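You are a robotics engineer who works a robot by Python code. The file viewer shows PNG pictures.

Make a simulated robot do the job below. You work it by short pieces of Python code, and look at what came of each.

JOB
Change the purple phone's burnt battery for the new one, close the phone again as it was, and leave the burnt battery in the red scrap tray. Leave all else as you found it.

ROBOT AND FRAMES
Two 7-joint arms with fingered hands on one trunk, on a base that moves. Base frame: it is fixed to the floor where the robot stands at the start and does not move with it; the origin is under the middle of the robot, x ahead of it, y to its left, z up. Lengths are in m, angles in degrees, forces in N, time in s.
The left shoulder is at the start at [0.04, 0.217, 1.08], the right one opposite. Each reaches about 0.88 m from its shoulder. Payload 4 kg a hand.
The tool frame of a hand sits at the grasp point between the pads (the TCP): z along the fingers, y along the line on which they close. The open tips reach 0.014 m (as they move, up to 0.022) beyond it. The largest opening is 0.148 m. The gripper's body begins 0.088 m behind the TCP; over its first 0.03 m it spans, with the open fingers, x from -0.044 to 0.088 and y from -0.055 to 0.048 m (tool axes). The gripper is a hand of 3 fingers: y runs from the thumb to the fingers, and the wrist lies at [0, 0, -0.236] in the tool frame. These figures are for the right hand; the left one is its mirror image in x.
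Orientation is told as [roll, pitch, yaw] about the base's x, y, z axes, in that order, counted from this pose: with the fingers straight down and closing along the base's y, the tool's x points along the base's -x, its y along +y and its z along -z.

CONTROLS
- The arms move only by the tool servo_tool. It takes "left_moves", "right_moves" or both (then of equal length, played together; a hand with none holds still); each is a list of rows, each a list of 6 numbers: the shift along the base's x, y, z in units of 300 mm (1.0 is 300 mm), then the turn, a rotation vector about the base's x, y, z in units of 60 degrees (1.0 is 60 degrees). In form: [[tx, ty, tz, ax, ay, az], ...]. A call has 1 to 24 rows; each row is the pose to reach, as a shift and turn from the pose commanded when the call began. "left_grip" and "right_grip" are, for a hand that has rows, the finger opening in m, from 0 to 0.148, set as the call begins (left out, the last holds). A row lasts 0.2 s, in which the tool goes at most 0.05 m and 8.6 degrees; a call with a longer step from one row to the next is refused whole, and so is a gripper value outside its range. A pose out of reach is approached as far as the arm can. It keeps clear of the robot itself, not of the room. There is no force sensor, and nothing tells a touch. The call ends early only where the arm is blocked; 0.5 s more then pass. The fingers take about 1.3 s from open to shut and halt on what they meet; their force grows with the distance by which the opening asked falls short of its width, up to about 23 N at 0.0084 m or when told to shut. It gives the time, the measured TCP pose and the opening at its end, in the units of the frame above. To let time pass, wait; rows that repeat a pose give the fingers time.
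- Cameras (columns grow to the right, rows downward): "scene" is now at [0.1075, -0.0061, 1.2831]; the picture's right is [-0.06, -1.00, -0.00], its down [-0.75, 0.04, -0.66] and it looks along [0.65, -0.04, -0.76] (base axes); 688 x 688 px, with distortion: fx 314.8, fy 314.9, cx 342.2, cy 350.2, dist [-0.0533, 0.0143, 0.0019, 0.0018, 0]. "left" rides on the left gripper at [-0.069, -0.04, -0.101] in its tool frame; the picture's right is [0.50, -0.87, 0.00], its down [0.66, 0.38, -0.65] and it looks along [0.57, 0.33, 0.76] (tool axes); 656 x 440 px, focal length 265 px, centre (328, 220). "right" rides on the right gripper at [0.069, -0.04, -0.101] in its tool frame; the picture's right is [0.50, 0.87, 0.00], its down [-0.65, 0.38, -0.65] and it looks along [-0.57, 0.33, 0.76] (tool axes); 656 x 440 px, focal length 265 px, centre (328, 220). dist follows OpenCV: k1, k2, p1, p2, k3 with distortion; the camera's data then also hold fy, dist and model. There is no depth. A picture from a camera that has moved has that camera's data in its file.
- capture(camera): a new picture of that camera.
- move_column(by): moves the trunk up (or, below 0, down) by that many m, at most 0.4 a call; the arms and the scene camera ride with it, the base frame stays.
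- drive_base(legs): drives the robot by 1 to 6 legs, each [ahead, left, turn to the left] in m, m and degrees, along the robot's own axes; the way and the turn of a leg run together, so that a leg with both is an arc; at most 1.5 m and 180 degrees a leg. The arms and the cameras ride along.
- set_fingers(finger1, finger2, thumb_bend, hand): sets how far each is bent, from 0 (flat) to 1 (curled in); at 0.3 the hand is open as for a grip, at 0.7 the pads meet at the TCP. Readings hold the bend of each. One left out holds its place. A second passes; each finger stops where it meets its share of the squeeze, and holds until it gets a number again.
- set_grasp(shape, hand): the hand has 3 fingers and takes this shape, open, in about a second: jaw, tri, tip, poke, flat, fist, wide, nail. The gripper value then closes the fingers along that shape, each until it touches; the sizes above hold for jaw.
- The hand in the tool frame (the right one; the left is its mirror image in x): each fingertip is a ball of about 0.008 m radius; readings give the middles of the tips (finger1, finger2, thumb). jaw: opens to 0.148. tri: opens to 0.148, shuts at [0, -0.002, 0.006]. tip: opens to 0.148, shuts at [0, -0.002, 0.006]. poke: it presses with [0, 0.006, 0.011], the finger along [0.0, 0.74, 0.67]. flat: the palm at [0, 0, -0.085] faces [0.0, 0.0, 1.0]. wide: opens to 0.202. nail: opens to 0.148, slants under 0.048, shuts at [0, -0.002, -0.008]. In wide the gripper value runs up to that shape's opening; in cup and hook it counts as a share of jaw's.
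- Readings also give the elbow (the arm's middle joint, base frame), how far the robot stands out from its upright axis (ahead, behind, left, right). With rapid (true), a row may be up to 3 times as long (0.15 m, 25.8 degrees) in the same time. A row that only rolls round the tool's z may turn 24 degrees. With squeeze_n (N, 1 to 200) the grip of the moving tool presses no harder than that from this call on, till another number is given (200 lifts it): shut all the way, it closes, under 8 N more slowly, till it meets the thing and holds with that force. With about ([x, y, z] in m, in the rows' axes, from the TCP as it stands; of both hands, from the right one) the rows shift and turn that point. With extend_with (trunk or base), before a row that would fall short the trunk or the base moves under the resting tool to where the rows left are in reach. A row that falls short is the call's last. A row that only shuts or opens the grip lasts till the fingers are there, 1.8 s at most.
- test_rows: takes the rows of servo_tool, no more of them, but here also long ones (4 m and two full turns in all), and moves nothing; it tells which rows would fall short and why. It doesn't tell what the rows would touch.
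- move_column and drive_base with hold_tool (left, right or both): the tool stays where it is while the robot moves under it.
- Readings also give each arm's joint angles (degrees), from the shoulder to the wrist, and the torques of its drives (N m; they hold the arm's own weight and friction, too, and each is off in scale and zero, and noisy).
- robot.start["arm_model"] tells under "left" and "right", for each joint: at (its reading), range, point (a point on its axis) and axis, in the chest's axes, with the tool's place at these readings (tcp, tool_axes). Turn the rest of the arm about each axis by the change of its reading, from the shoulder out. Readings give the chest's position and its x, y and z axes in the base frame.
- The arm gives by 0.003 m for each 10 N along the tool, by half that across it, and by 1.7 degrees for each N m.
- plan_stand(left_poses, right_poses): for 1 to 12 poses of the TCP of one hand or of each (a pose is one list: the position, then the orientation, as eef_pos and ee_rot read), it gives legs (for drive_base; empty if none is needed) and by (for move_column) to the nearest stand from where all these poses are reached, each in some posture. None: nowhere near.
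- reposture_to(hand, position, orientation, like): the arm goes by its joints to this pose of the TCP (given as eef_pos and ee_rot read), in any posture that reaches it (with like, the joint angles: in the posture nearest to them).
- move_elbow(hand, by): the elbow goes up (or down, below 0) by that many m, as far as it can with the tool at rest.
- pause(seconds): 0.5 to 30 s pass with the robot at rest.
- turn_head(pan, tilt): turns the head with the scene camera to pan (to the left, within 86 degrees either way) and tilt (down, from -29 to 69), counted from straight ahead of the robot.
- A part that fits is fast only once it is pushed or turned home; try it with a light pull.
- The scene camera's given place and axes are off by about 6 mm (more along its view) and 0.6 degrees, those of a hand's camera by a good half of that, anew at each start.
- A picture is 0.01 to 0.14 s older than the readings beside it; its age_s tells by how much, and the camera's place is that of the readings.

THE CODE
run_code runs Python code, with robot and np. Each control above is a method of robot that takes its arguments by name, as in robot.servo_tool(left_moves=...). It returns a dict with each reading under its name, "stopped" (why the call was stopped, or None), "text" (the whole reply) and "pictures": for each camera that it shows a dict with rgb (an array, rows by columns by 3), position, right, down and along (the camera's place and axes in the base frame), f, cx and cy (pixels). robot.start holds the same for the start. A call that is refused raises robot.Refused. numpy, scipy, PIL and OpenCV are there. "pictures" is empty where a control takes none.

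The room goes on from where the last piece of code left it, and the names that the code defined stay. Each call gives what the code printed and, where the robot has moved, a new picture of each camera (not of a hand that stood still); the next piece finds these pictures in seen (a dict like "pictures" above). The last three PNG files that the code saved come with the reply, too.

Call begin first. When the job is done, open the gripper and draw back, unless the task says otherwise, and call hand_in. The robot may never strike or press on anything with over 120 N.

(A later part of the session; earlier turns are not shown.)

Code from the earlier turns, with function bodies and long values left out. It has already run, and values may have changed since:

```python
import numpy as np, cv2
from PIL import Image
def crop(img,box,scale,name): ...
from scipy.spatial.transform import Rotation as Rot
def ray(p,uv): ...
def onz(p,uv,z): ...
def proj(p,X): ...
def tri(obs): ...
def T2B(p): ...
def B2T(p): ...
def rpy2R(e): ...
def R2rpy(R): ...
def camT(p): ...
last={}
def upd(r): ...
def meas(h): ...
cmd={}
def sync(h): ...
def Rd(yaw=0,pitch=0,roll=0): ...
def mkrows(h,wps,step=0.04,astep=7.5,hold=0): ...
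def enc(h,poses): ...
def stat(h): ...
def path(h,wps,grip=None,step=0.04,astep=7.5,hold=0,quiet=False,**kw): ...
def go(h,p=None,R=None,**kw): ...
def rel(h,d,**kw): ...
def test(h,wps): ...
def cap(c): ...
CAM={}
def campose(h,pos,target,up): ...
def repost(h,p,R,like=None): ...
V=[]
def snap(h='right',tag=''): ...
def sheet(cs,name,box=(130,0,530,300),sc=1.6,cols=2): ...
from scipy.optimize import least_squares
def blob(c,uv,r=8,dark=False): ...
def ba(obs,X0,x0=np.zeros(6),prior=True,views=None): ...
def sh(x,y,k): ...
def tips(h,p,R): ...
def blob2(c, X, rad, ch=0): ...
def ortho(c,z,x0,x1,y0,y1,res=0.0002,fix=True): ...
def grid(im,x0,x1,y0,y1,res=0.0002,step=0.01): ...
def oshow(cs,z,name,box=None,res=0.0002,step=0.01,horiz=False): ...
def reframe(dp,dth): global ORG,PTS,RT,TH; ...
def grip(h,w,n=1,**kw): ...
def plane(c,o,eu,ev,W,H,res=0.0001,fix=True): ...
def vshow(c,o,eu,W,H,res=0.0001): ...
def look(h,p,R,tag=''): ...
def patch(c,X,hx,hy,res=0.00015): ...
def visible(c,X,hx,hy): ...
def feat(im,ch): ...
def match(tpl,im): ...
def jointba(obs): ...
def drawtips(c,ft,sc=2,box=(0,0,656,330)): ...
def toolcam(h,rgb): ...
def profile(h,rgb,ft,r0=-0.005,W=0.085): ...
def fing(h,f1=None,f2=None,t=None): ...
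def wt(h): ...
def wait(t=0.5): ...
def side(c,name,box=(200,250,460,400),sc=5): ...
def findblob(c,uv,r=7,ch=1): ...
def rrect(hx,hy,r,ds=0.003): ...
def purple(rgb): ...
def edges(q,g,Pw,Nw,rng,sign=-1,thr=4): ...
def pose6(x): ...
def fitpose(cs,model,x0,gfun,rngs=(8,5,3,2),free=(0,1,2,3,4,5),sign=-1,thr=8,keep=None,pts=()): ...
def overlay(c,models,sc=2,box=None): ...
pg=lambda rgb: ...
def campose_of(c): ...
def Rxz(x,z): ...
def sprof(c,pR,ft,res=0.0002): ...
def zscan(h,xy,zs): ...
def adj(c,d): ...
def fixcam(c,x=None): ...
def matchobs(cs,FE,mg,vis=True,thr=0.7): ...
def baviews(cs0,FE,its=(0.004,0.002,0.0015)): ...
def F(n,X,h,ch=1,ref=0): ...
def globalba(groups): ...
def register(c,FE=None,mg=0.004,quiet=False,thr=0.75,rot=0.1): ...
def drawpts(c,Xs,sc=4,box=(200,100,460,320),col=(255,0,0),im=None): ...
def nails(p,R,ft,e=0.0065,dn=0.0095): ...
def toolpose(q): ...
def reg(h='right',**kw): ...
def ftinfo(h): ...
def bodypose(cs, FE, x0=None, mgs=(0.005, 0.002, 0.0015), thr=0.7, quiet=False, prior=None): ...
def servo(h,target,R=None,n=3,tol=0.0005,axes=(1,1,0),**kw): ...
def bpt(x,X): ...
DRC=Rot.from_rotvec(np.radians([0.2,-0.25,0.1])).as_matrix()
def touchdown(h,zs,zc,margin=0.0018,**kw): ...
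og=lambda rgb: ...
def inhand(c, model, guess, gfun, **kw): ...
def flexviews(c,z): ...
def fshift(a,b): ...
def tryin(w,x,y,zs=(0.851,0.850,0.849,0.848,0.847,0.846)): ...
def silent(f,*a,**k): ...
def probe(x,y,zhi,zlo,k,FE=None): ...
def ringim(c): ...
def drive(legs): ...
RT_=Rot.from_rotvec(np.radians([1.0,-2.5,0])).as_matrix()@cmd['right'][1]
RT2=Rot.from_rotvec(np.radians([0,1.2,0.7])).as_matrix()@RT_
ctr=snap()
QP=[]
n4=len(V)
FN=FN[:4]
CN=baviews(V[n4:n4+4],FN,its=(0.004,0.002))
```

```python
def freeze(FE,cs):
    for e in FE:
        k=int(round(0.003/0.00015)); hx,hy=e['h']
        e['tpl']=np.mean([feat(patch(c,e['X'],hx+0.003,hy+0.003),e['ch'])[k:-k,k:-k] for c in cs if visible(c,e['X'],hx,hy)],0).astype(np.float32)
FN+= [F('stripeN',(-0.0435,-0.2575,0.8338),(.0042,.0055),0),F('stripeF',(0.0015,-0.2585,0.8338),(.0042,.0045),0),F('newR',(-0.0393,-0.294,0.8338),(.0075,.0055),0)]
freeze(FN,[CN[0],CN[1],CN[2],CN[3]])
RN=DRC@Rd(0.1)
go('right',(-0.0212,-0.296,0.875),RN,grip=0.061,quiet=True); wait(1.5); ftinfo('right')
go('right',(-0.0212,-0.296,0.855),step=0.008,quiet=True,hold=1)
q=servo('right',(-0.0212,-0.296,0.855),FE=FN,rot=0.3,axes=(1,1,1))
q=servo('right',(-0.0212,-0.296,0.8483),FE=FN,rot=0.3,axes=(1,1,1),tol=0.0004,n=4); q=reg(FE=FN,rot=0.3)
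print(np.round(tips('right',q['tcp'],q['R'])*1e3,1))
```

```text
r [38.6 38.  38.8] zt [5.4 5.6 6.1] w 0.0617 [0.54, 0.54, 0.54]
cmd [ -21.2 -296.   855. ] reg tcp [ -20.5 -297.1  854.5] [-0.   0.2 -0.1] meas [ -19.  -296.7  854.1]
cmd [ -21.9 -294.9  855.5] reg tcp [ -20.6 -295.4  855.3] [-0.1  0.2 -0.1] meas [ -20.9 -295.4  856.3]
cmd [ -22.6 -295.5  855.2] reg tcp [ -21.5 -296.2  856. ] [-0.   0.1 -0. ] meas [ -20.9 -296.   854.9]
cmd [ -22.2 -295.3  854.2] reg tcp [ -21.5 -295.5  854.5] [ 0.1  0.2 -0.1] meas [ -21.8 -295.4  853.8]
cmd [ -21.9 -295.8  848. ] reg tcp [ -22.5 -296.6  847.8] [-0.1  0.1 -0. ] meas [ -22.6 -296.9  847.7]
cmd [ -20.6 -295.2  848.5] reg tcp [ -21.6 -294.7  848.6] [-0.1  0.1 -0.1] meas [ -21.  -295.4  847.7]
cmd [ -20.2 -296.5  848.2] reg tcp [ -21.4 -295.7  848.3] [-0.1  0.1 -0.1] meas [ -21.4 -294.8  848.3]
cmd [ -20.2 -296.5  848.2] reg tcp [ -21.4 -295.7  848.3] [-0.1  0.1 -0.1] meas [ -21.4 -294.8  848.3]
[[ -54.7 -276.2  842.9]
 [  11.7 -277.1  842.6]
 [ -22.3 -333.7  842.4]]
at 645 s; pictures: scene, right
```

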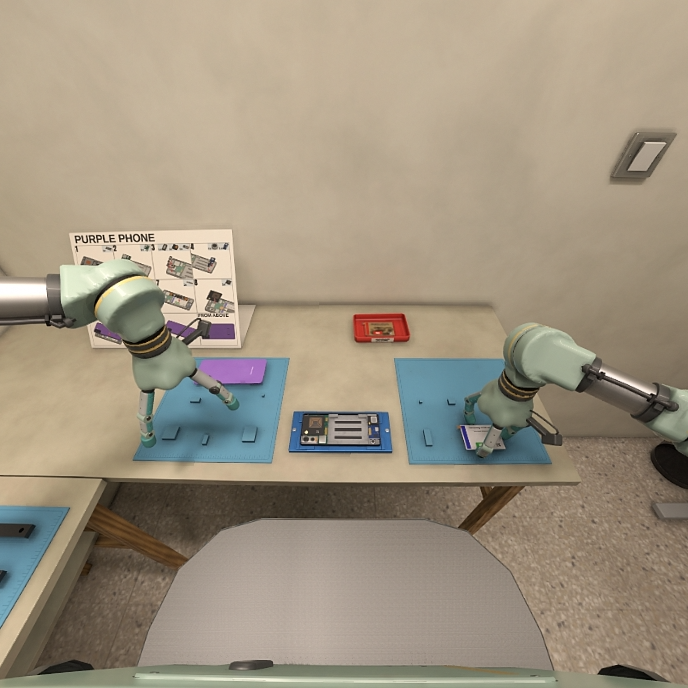

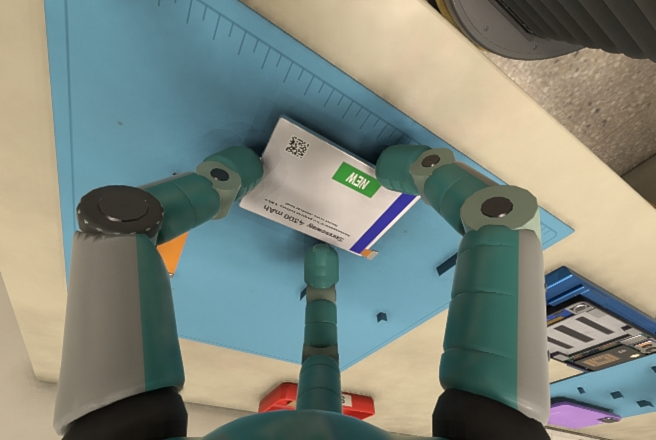

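```python
rel('right',(0,0,-0.0007),quiet=True,hold=1); q=reg(FE=FN,rot=0.3)
grip('right',0.0,2,squeeze_n=6); wait(0.7); q=reg(FE=FN,rot=1); ftinfo('right'); print(np.round(tips('right',q['tcp'],q['R'])*1e3,1))
rel('right',(0,0,0.006),step=0.003,quiet=True,hold=1); q=reg(FE=FN,rot=2); ftinfo('right')
rel('right',(0,0,0.014),step=0.006,quiet=True,hold=1); q=reg(FE=FN,rot=2,mg=0.03) if False else snap(); ftinfo('right')
crop(q['rgb'],(160,60,520,320),3,'a.png')
```

```text
cmd [ -20.2 -296.5  847.5] reg tcp [ -20.5 -296.1  847.3] [-0.1  0.2 -0.3] meas [ -20.5 -296.5  846.3]
cmd [ -20.2 -296.5  847.5] reg tcp [ -21.2 -295.   848.2] [0.  0.3 0. ] meas [ -20.8 -295.6  847.7]
 r [34.5 33.8 37. ] zt [5.6 5.7 5.7] w 0.0557 [0.56, 0.56, 0.54]
[[ -51.3 -278.2  842.7]
 [   8.7 -279.2  842.3]
 [ -21.9 -332.   842.5]]
cmd [ -20.2 -296.5  853.5] reg tcp [ -25.4 -298.4  855.1] [ 2.7 -0.3 -4.6] meas [ -20.3 -295.6  851.3]
 r [34.6 34.6 34.2] zt [5.9 6.2 5. ] w 0.0538 [0.56, 0.56, 0.55]
 r [34.6 34.6 34.2] zt [5.9 6.2 5. ] w 0.0538 [0.56, 0.56, 0.55]
at 649 s; pictures: scene, right, a.png
```

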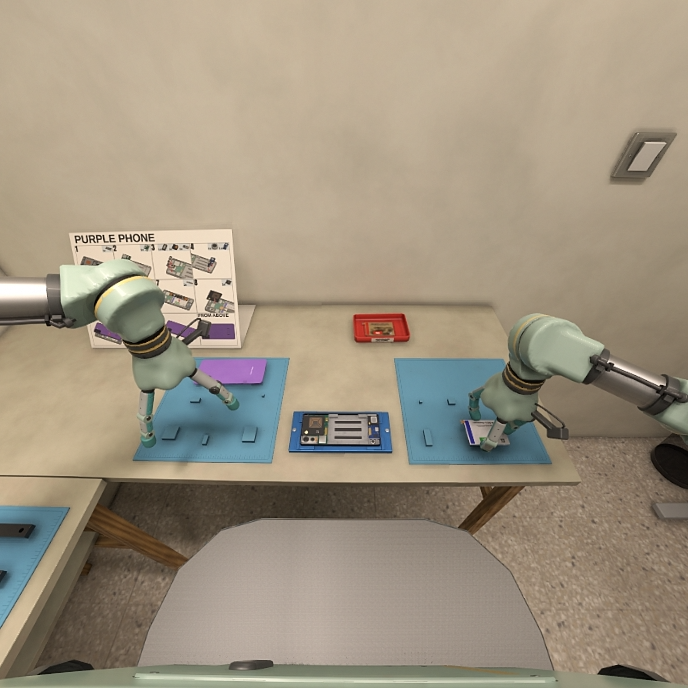

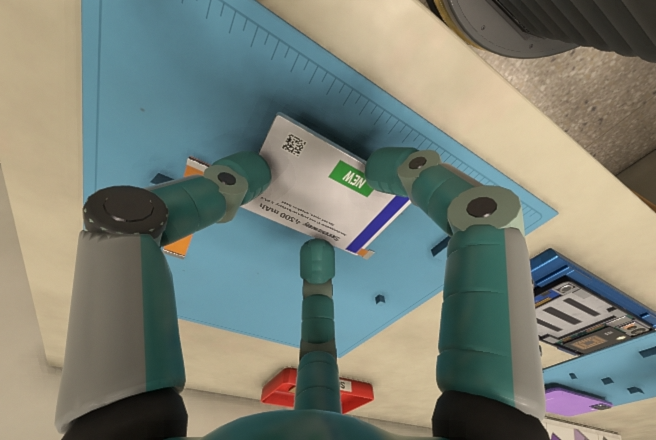

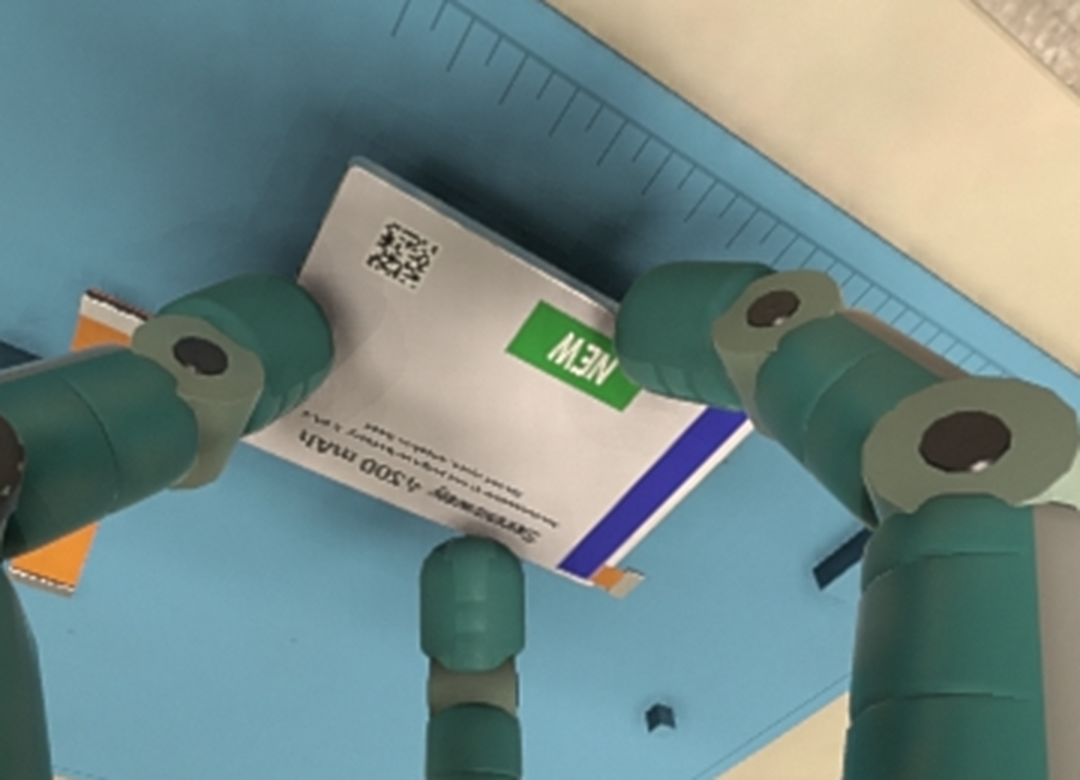

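```python
def camin(c,p,R,C0):
    q=dict(fixcam(c)); q['position']=R.T@(q['position']-p)+C0
    for k in('right','down','along'): q[k]=R.T@q[k]
    q['fixed']=True; return q
def partpose(cs,FE,C0,p0,R0_,mgs=(0.006,0.003,0.0015),thr=0.7,prior=(.01,.01,.01,.15,.15,.15),quiet=False,edge=None):
    x=np.zeros(6); C0=np.array(C0); p0=np.array(p0)
    PR_=lambda z:(p0+z[:3],Rot.from_rotvec(z[3:]).as_matrix()@R0_)
    for m in mgs:
        cc=[camin(c,*PR_(x),C0) for c in cs]; obs=matchobs(cc,FE,m,vis=False,thr=thr); E=[]
        if edge is not None and m<0.004:
            (Pm,Nm),gf,th_=edge
            for i,q in enumerate(cc):
                e=edges(q,gf(q['rgb']),Pm+C0,Nm,2 if m<0.002 else 3,-1,th_)
                if e: E.append((i,Pm[[a[0] for a in e]]+C0,np.array([a[1] for a in e]),np.array([a[2] for a in e])))
        def f(z):
            q=[camin(c,*PR_(z),C0) for c in cs]
            r=[np.ravel([proj(q[i],FE[j]['X'])[0]-uv for i,j,uv in obs])/0.15]
            r+=[((proj(q[i],X_)-uv)*nn).sum(1)/0.5 for i,X_,uv,nn in E]
            return np.r_[np.concatenate(r),z/np.array(prior)]
        o=least_squares(f,x,x_scale=0.001,loss='cauchy',f_scale=2); x=o.x
    p,R=PR_(x)
    if not quiet: print('part mm',np.round(p*1e3,2),'deg',np.round(np.degrees(Rot.from_matrix(R).as_rotvec()),2),[FE[j]['n'] for _,j,_ in obs],'med',round(float(np.median(np.abs(f(x)[:-6]))),2))
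    return p,R
NC=np.array([-0.02115,-0.2905,0.8338])
def virt(c,p=(0,0,0),R=None):
    # the hand's camera with the tool at a chosen pose
    R=Rd(0) if R is None else R; h=c['hand']; A=R@CAM[h][1]
    return dict(position=np.array(p)+R@CAM[h][0],right=A[:,0],down=A[:,1],along=A[:,2],f=c['f'],cx=c['cx'],cy=c['cy'],rgb=c['rgb'],hand=h)
pb_,Rb_=partpose([virt(q)],FN,NC,(0,0.0055,-0.0145),Rot.from_rotvec([0,0,0.05]).as_matrix())
BATM=rrect(0.02755,0.0398,0.0015)
Image.fromarray(overlay(virt(q),[(BATM,np.r_[pb_,Rot.from_matrix(Rb_).as_rotvec()])],sc=4,box=(200,80,460,300))).save('a.png')
print(last['right_fingertips'])
```

```text
part mm [  0.56   3.28 -14.61] deg [ 0.03 -0.6  -0.73] ['new', 'qr', 'txt', 'txt2', 'stripeF', 'newR'] med 0.43
[[0.0305, 0.0164, 0.0059], [-0.031, 0.0154, 0.0062], [0.0004, -0.0342, 0.005]]
at 649 s; pictures: a.png
```

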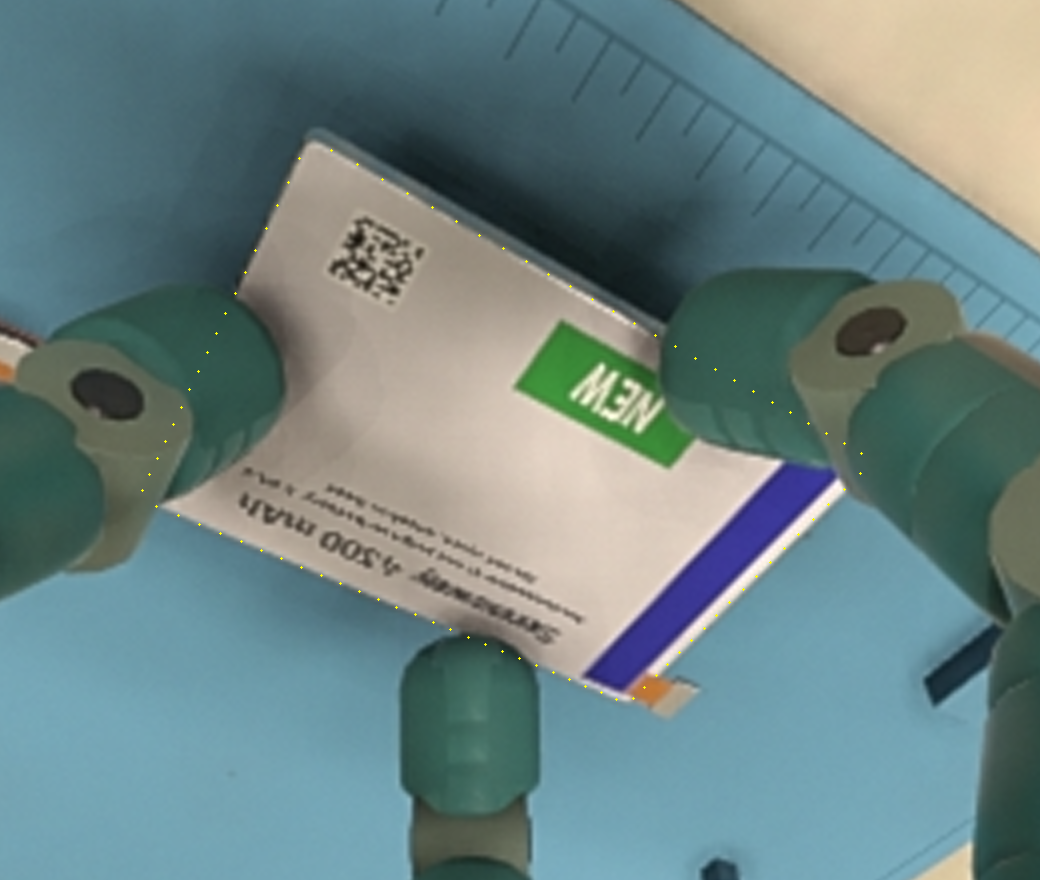

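```python
BT=np.array([-0.0002,-0.0158,0.8357]); BR=Rot.from_rotvec([0,0,np.radians(-0.25)]).as_matrix()
INH={'p':Rd(0).T@pb_,'R':Rd(0).T@Rb_}
def see_part(FE,C0,h='right',**kw):
    c=snap(h); q=register(c,quiet=True,rot=0.3); pt_,Rt_=toolpose(q)
    p,R=partpose([q],FE,C0,pt_+Rt_@INH['p'],Rt_@INH['R'],mgs=(0.003,0.0015),quiet=True,**kw)
    INH['p'],INH['R']=Rt_.T@(p-pt_),Rt_.T@R; q['tcp'],q['R']=pt_,Rt_
    return q,p,R
def show_err(p,R,Tp,TR,q):
    print('err mm',np.round((p-Tp)*1e3,2),'deg',np.round(np.degrees(Rot.from_matrix(R@TR.T).as_rotvec()),2),'| tcp',np.round(q['tcp']*1e3,1),'cmd',np.round(cmd[q['hand']][0]*1e3,1),'inhand',np.round(INH['p']*1e3,1))
def align(FE,C0,Tp,TR,dz,n=4,tol=0.0003,atol=0.2,gain=1.0,h='right',rotax=(1,1,1),**kw):
    for i in range(n+1):
        q,p,R=see_part(FE,C0,h,**kw); show_err(p,R,Tp,TR,q)
        e=Tp+[0,0,dz]-p; rv=Rot.from_matrix(TR@R.T).as_rotvec()*rotax
        if i==n or (np.abs(e[:2]).max()<tol and abs(e[2])<0.0008 and abs(np.degrees(rv[2]))<atol and np.degrees(np.abs(rv[:2]).max())<0.6): break
        dR=Rot.from_rotvec(rv*gain).as_matrix(); off=p-q['tcp']
        go(h,cmd[h][0]+gain*e-(dR@off-off),dR@cmd[h][1],quiet=True,hold=2,step=0.005)
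    return q,p,R
go('right',(-0.0008,-0.02,0.875),step=0.015)
go('right',(-0.0008,-0.019,0.861),step=0.006,hold=1)
q,p,R=align(FN,NC,BT,BR,0.008)
Image.fromarray(overlay(q,[(BATM,np.r_[BT,0,0,np.radians(-0.25)])],sc=3,box=(160,30,520,310))).save('a.png')
```

```text
right t=653.9 pos [ 0.0003 -0.0207  0.8708] rpy [ 0.1  0.  -0.1] err mm [ 1.1 -0.7 -4.2] deg [-0.1  0.3 -0.2] w 0.0535 stopped None
right t=654.9 pos [-0.0012 -0.0199  0.8599] rpy [ 0.1 -0.1  0. ] err mm [-0.4 -0.9 -1.1] deg [-0.1  0.2 -0.1] w 0.0535 stopped None
err mm [-0.02  0.2   9.85] deg [-0.38 -0.68 -0.72] | tcp [ -0.9 -18.8 860.3] cmd [ -0.8 -19.  861. ] inhand [-0.7  3.3 14.7]
err mm [-1.07  0.26  8.88] deg [ 0.2  -0.05  0.31] | tcp [ -1.7 -18.9 859.3] cmd [ -0.6 -19.3 859.1] inhand [-0.6  3.3 14.7]
err mm [-0.04  0.16  7.98] deg [ 0.16 -0.17 -0.12] | tcp [ -0.7 -19.  858.4] cmd [  0.5 -19.5 858.3] inhand [-0.7  3.3 14.7]
at 656 s; pictures: scene, right, a.png
```

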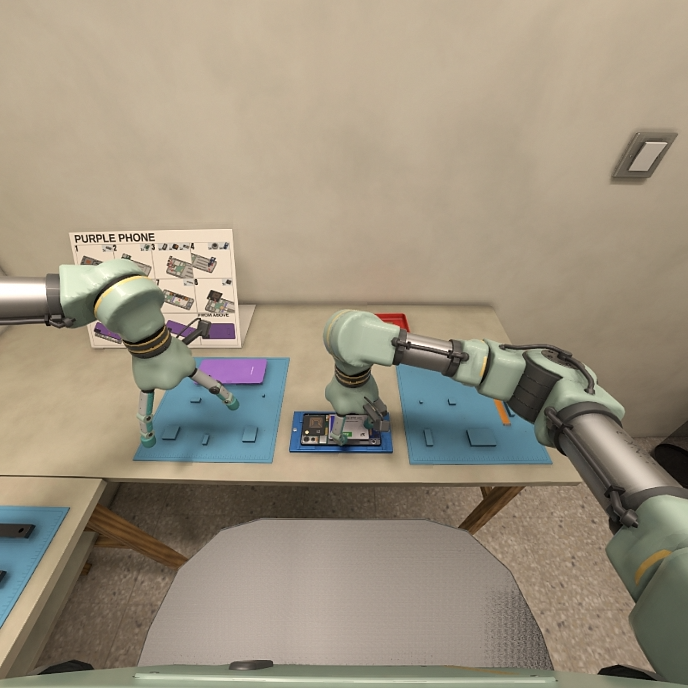

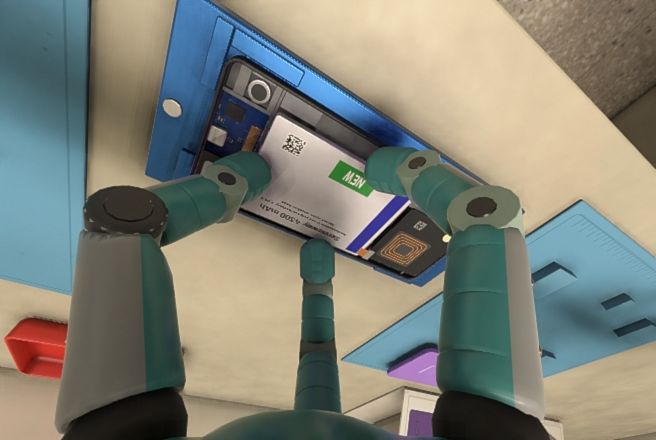

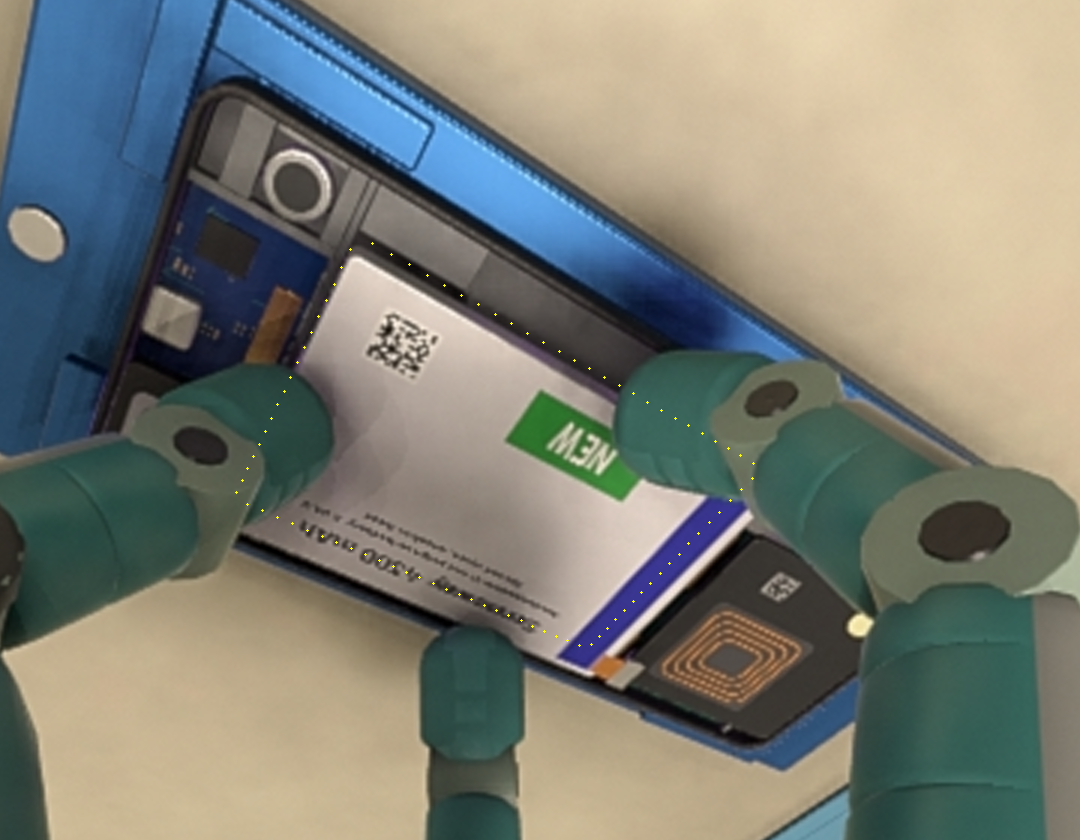

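```python
q,p,R=align(FN,NC,BT,BR,0.0045,n=5,tol=0.00025,gain=0.9)
print('--- in')
for i in range(5):
    e=BT-p
    rel('right',(e[0]*0.5,e[1]*0.5,-0.0012),quiet=True,hold=2); z0=p[2]
    q,p,R=see_part(FN,NC); show_err(p,R,BT,BR,q)
    if p[2]-BT[2]<0.0005 or q['tcp'][2]-cmd['right'][0][2]>0.002: break
ftinfo('right')
Image.fromarray(overlay(q,[(BATM,np.r_[BT,0,0,np.radians(-0.25)])],sc=3,box=(160,30,520,310))).save('a.png')
```

```text
err mm [-0.04  0.15  7.98] deg [ 0.15 -0.16 -0.13] | tcp [ -0.7 -19.  858.4] cmd [  0.5 -19.5 858.3] inhand [-0.7  3.3 14.7]
err mm [0.31 0.06 4.47] deg [ 0.11 -0.15 -0.2 ] | tcp [ -0.4 -19.1 854.9] cmd [  0.6 -19.6 855.1] inhand [-0.7  3.3 14.7]
err mm [ 0.39 -0.37  5.07] deg [-0.48 -0.1   0.32] | tcp [ -0.3 -19.4 855.5] cmd [  0.3 -19.6 855.2] inhand [-0.7  3.3 14.7]
err mm [ 0.46 -0.14  4.82] deg [-0.06  0.01 -0.21] | tcp [ -0.2 -19.2 855.2] cmd [ -0.  -19.4 854.6] inhand [-0.7  3.3 14.7]
err mm [-0.32  1.05  3.98] deg [ 0.23  0.21 -0.28] | tcp [ -1.  -18.1 854.4] cmd [ -0.4 -19.3 854.3] inhand [-0.7  3.3 14.7]
err mm [-0.37 -0.45  4.06] deg [0.38 0.32 0.29] | tcp [ -0.9 -19.7 854.5] cmd [ -0.2 -20.2 854.8] inhand [-0.7  3.3 14.7]
--- in
err mm [-0.12 -0.53  2.57] deg [0.27 0.23 0.27] | tcp [ -0.7 -19.8 853. ] cmd [  0.  -20.  853.6] inhand [-0.7  3.3 14.7]
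err mm [0.34 0.2  0.74] deg [0.28 0.33 0.05] | tcp [ -0.3 -19.  851.2] cmd [  0.1 -19.7 852.4] inhand [-0.7  3.3 14.8]
err mm [ 0.17  0.73 -0.12] deg [ 0.34  0.2  -0.13] | tcp [ -0.6 -18.4 850.3] cmd [ -0.1 -19.8 851.2] inhand [-0.8  3.2 14.7]
 r [32.6 34.6 34.2] zt [5.3 6.2 5. ] w 0.0535 [0.56, 0.56, 0.55]
at 662 s; pictures: scene, right, a.png
```

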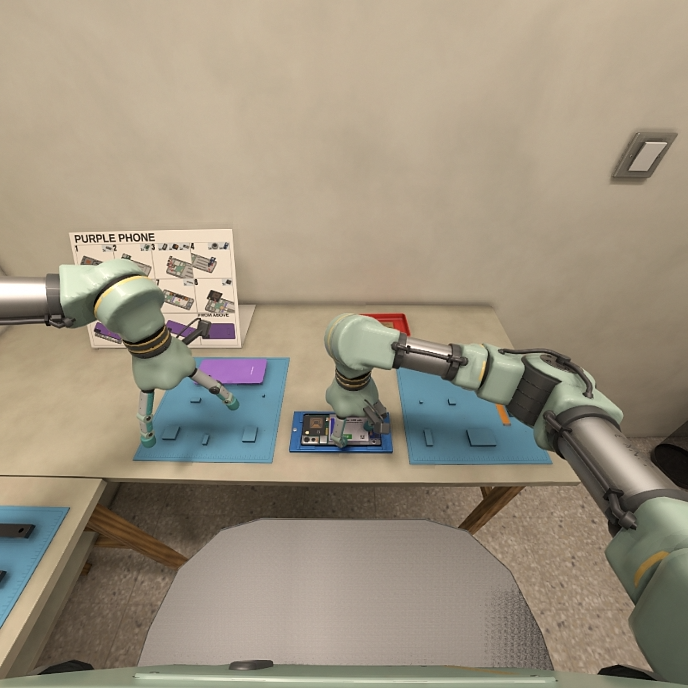

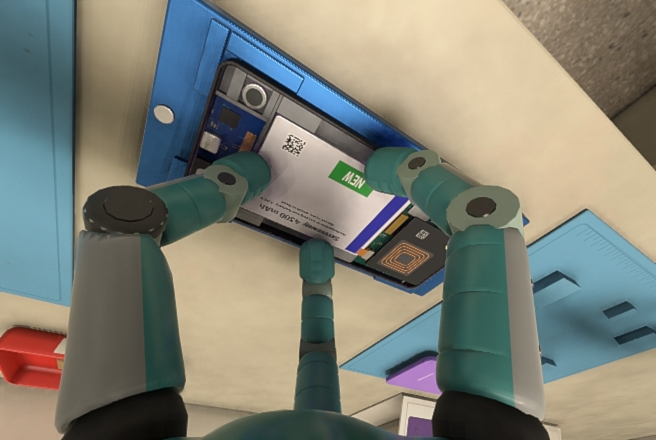

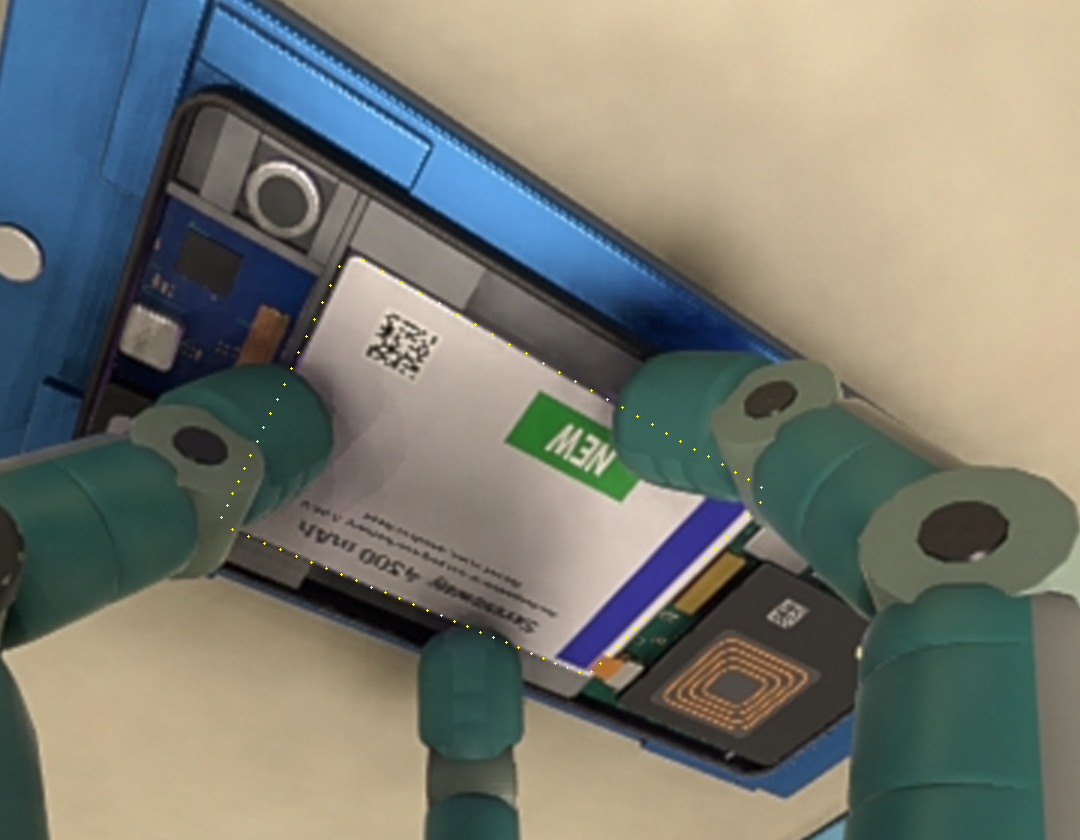

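```python
import inspect
stat('right'); stat('left')
print(cmd['right'][0])
```

```text
right t=662.2 pos [-0.0015 -0.0192  0.8509] rpy [0.7 0.9 0.9] err mm [-1.4  0.6 -0.3] deg [ 0.3  0.3 -0.1] w 0.0535 stopped None
left t=662.2 pos [-0.0135  0.2778  0.947 ] rpy [-0.2  0.   0.1] err mm [ 0.4 -0.  -0.4] deg [0. 0. 0.] w 0.1479 stopped None
[-0.0001 -0.0198  0.8512]
at 662 s; pictures: none, as the robot has not moved
```

```python
import dis
grip('right',0.0572,n=3); ftinfo('right'); stat('right')
q=reg('right',rot=0.3)
p,R=partpose([q],FN,NC,BT,BR); show_err(p,R,BT,BR,q)
crop(q['rgb'],(0,0,656,440),2,'a.png')
```

```text
r [35.3 37.3 37.1] zt [6.1 6.1 5.9] w 0.0572 [0.55, 0.54, 0.55]
right t=663.4 pos [-0.0017 -0.0194  0.8514] rpy [0.6 0.9 0.9] err mm [-1.6  0.4  0.2] deg [ 0.2  0.3 -0.1] w 0.0572 stopped None
cmd [ -0.1 -19.8 851.2] reg tcp [ -0.9 -18.6 850.9] [0.3 0.9 0.5] meas [ -1.7 -19.4 851.4]
part mm [  0.2  -15.36 835.2 ] deg [-0.   -0.38 -0.29] ['new', 'qr', 'txt', 'txt2', 'stripeF', 'newR'] med 0.29
err mm [ 0.4   0.44 -0.5 ] deg [-0.   -0.38 -0.04] | tcp [ -0.9 -18.6 850.9] cmd [ -0.1 -19.8 851.2] inhand [-0.8  3.2 14.7]
at 663 s; pictures: scene, right, a.png
```

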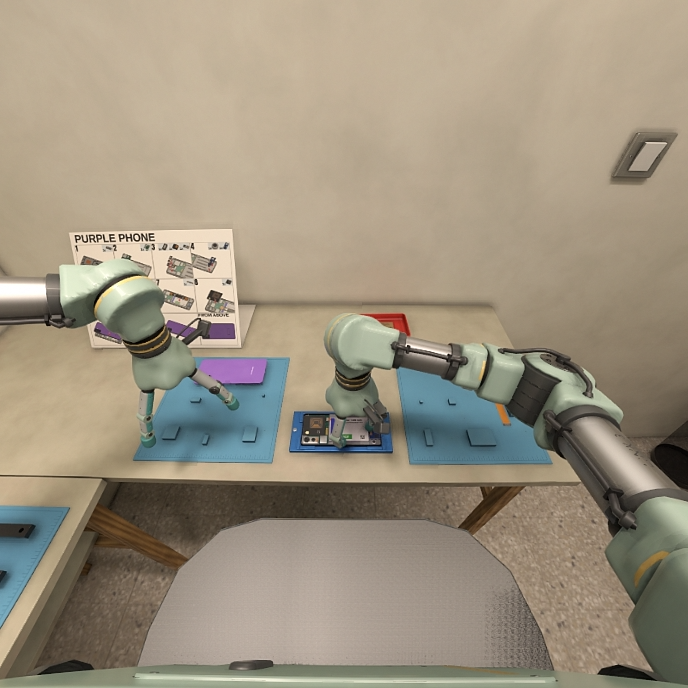

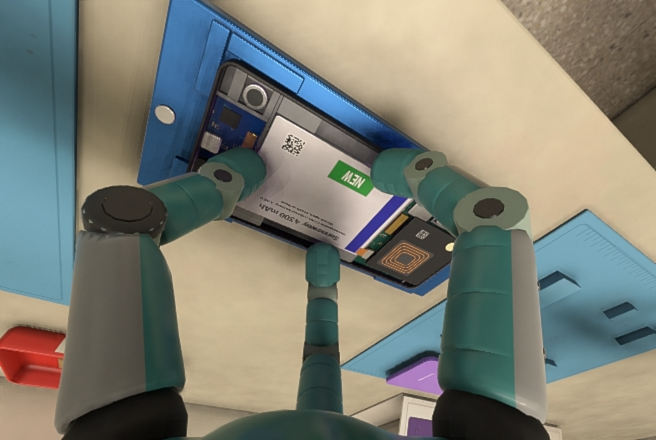

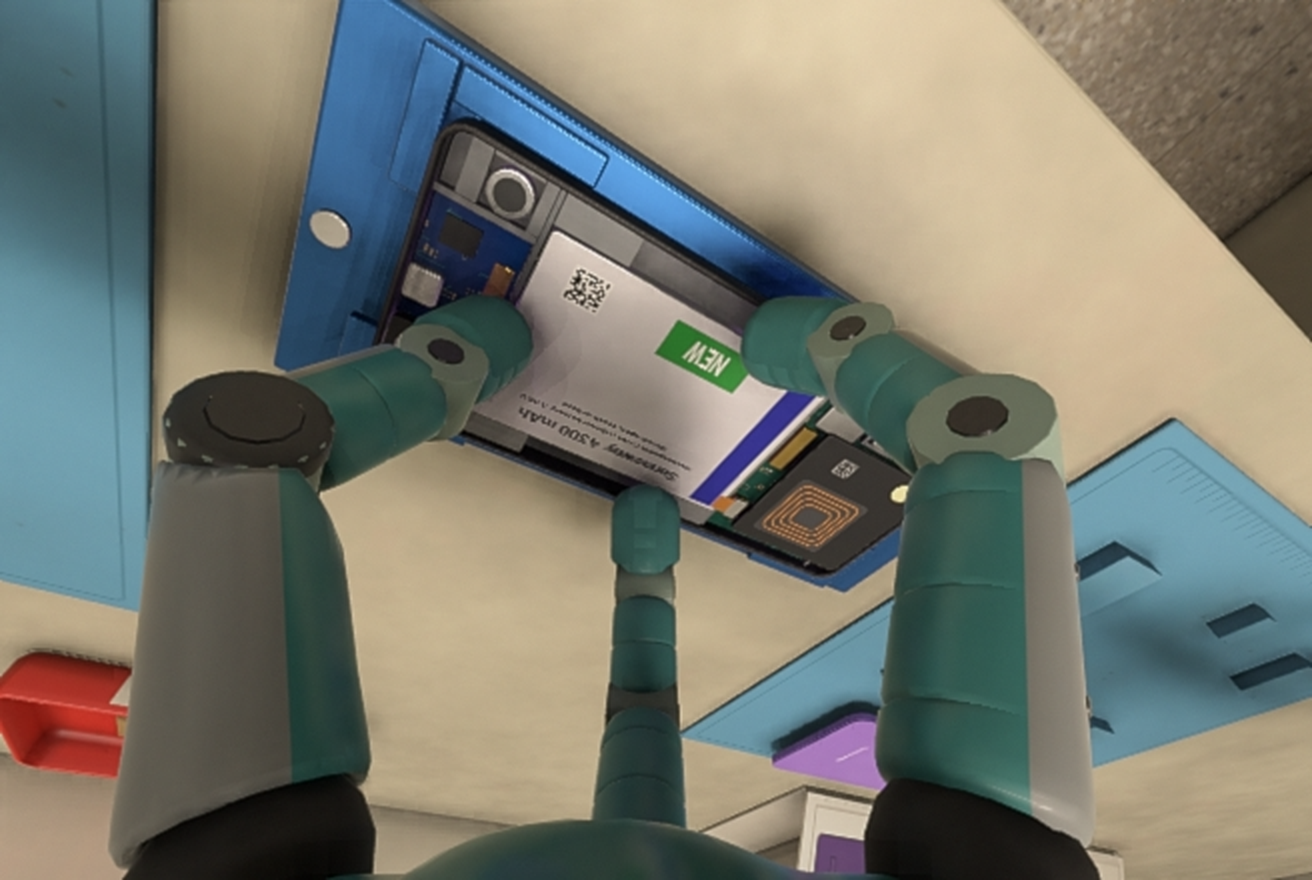

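```python
p0=cmd['right'][0].copy()
for dz in (0.002,0.005,0.009):
    go('right',p0+[-0.0004,0,dz],step=0.002,quiet=True,hold=1)
    q=reg('right',rot=0.3)
    p,R=partpose([q],FN,NC,BT,BR,quiet=True); show_err(p,R,BT,BR,q)
crop(q['rgb'],(0,0,656,440),2,'a.png')
```

```text
cmd [ -0.5 -19.8 853.2] reg tcp [ -0.4 -18.  851.9] [0.2 0.8 0.5] meas [ -0.3 -20.1 850.4]
err mm [ 0.47  0.46 -0.57] deg [-0.06 -0.47 -0.09] | tcp [ -0.4 -18.  851.9] cmd [ -0.5 -19.8 853.2] inhand [-0.8  3.2 14.7]
cmd [ -0.5 -19.8 856.2] reg tcp [ -1.5 -18.1 855.4] [0.3 0.8 0.5] meas [ -1.8 -19.8 854.6]
err mm [ 0.48  0.43 -0.64] deg [-0.01 -0.44 -0.1 ] | tcp [ -1.5 -18.1 855.4] cmd [ -0.5 -19.8 856.2] inhand [-0.8  3.2 14.7]
cmd [ -0.5 -19.8 860.2] reg tcp [ -0.3 -18.5 859.5] [0.3 0.9 0.5] meas [ -0.5 -20.8 858.7]
err mm [ 0.54  0.48 -0.81] deg [ 0.08 -0.41 -0.01] | tcp [ -0.3 -18.5 859.5] cmd [ -0.5 -19.8 860.2] inhand [-0.8  3.2 14.7]
at 666 s; pictures: scene, right, a.png
```

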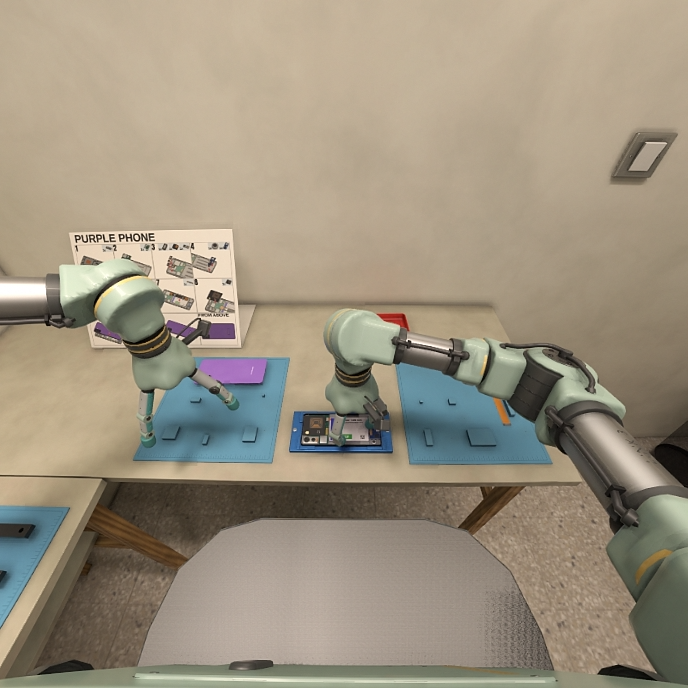

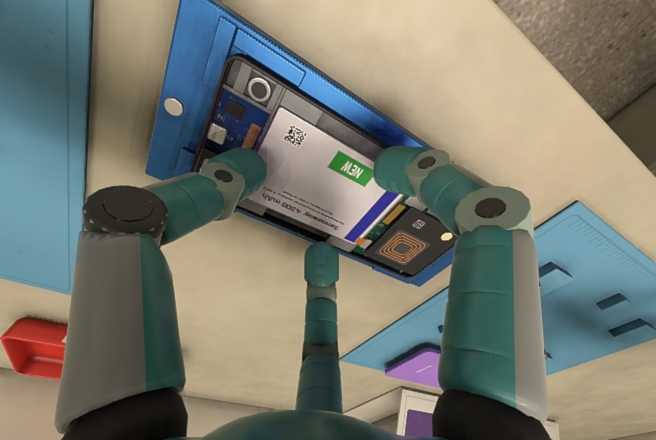

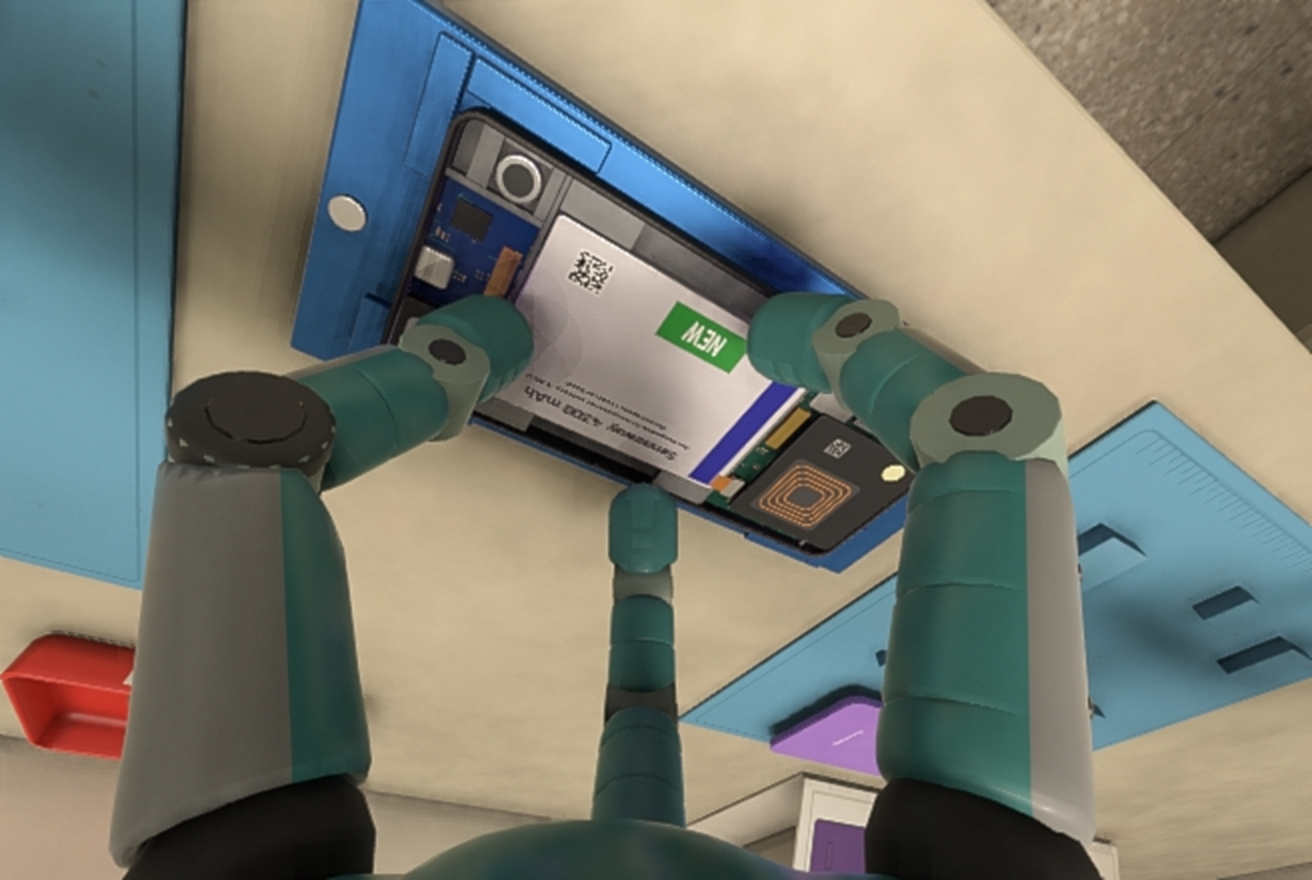

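```python
go('right',(0.0,-0.016,0.866),quiet=True)
grip('right',0.030,n=2,squeeze_n=200); ftinfo('right')
for z in (0.856,0.853,0.851,0.849,0.847):
    go('right',(0.0,-0.016,z),step=0.004,quiet=True,hold=1)
    q=reg('right',rot=0.3); ftinfo('right')
    p,R=partpose([q],FN,NC,BT,BR,quiet=True); show_err(p,R,BT,BR,q)
crop(q['rgb'],(0,0,656,440),2,'a.png')
```

```text
r [21.4 22.  21.6] zt [5.2 5.2 6.1] w 0.0298 [0.63, 0.63, 0.62]
cmd [  0. -16. 856.] reg tcp [  0.8 -14.8 856.2] [0.4 1.  0.5] meas [  1.2 -16.5 856.2]
 r [24.  21.2 22.7] zt [5.7 6.3 7.3] w 0.0301 [0.62, 0.62, 0.62]
err mm [ 0.39  0.56 -0.66] deg [0.78 0.53 0.25] | tcp [  0.8 -14.8 856.2] cmd [  0. -16. 856.] inhand [-0.8  3.2 14.7]
cmd [  0. -16. 853.] reg tcp [ -0.4 -15.  853.3] [0.4 0.6 0.6] meas [ -0.3 -16.4 854.1]
 r [24.  21.2 22.7] zt [5.7 6.3 7.3] w 0.0301 [0.62, 0.62, 0.62]
err mm [ 0.25  0.51 -0.41] deg [-0.06 -0.7   0.39] | tcp [ -0.4 -15.  853.3] cmd [  0. -16. 853.] inhand [-0.8  3.2 14.7]
cmd [  0. -16. 851.] reg tcp [ -0.  -14.5 851.7] [0.3 0.5 0.6] meas [ -0.7 -15.  851.2]
 r [24.  21.2 22.7] zt [5.7 6.3 7.3] w 0.0304 [0.62, 0.62, 0.62]
err mm [ 0.42  0.63 -0.95] deg [1.24 0.47 0.49] | tcp [ -0.  -14.5 851.7] cmd [  0. -16. 851.] inhand [-0.8  3.2 14.7]
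cmd [  0. -16. 849.] reg tcp [  0.1 -14.4 851.6] [0.3 0.5 0.6] meas [ -0.5 -15.  851.1]
 r [24.  21.2 22.7] zt [5.7 6.3 7.3] w 0.0303 [0.62, 0.63, 0.61]
err mm [ 0.39  0.6  -0.87] deg [1.17 0.5  0.47] | tcp [  0.1 -14.4 851.6] cmd [  0. -16. 849.] inhand [-0.8  3.2 14.7]
cmd [  0. -16. 847.] reg tcp [  0.1 -14.4 851.7] [0.2 0.5 0.5] meas [ -0.5 -15.  851.1]
 r [24.  21.2 22.7] zt [5.7 6.3 7.3] w 0.0296 [0.62, 0.62, 0.62]
err mm [ 0.33  0.58 -0.59] deg [ 0.36 -0.22  0.41] | tcp [  0.1 -14.4 851.7] cmd [  0. -16. 847.] inhand [-0.8  3.2 14.7]
at 672 s; pictures: scene, right, a.png
```

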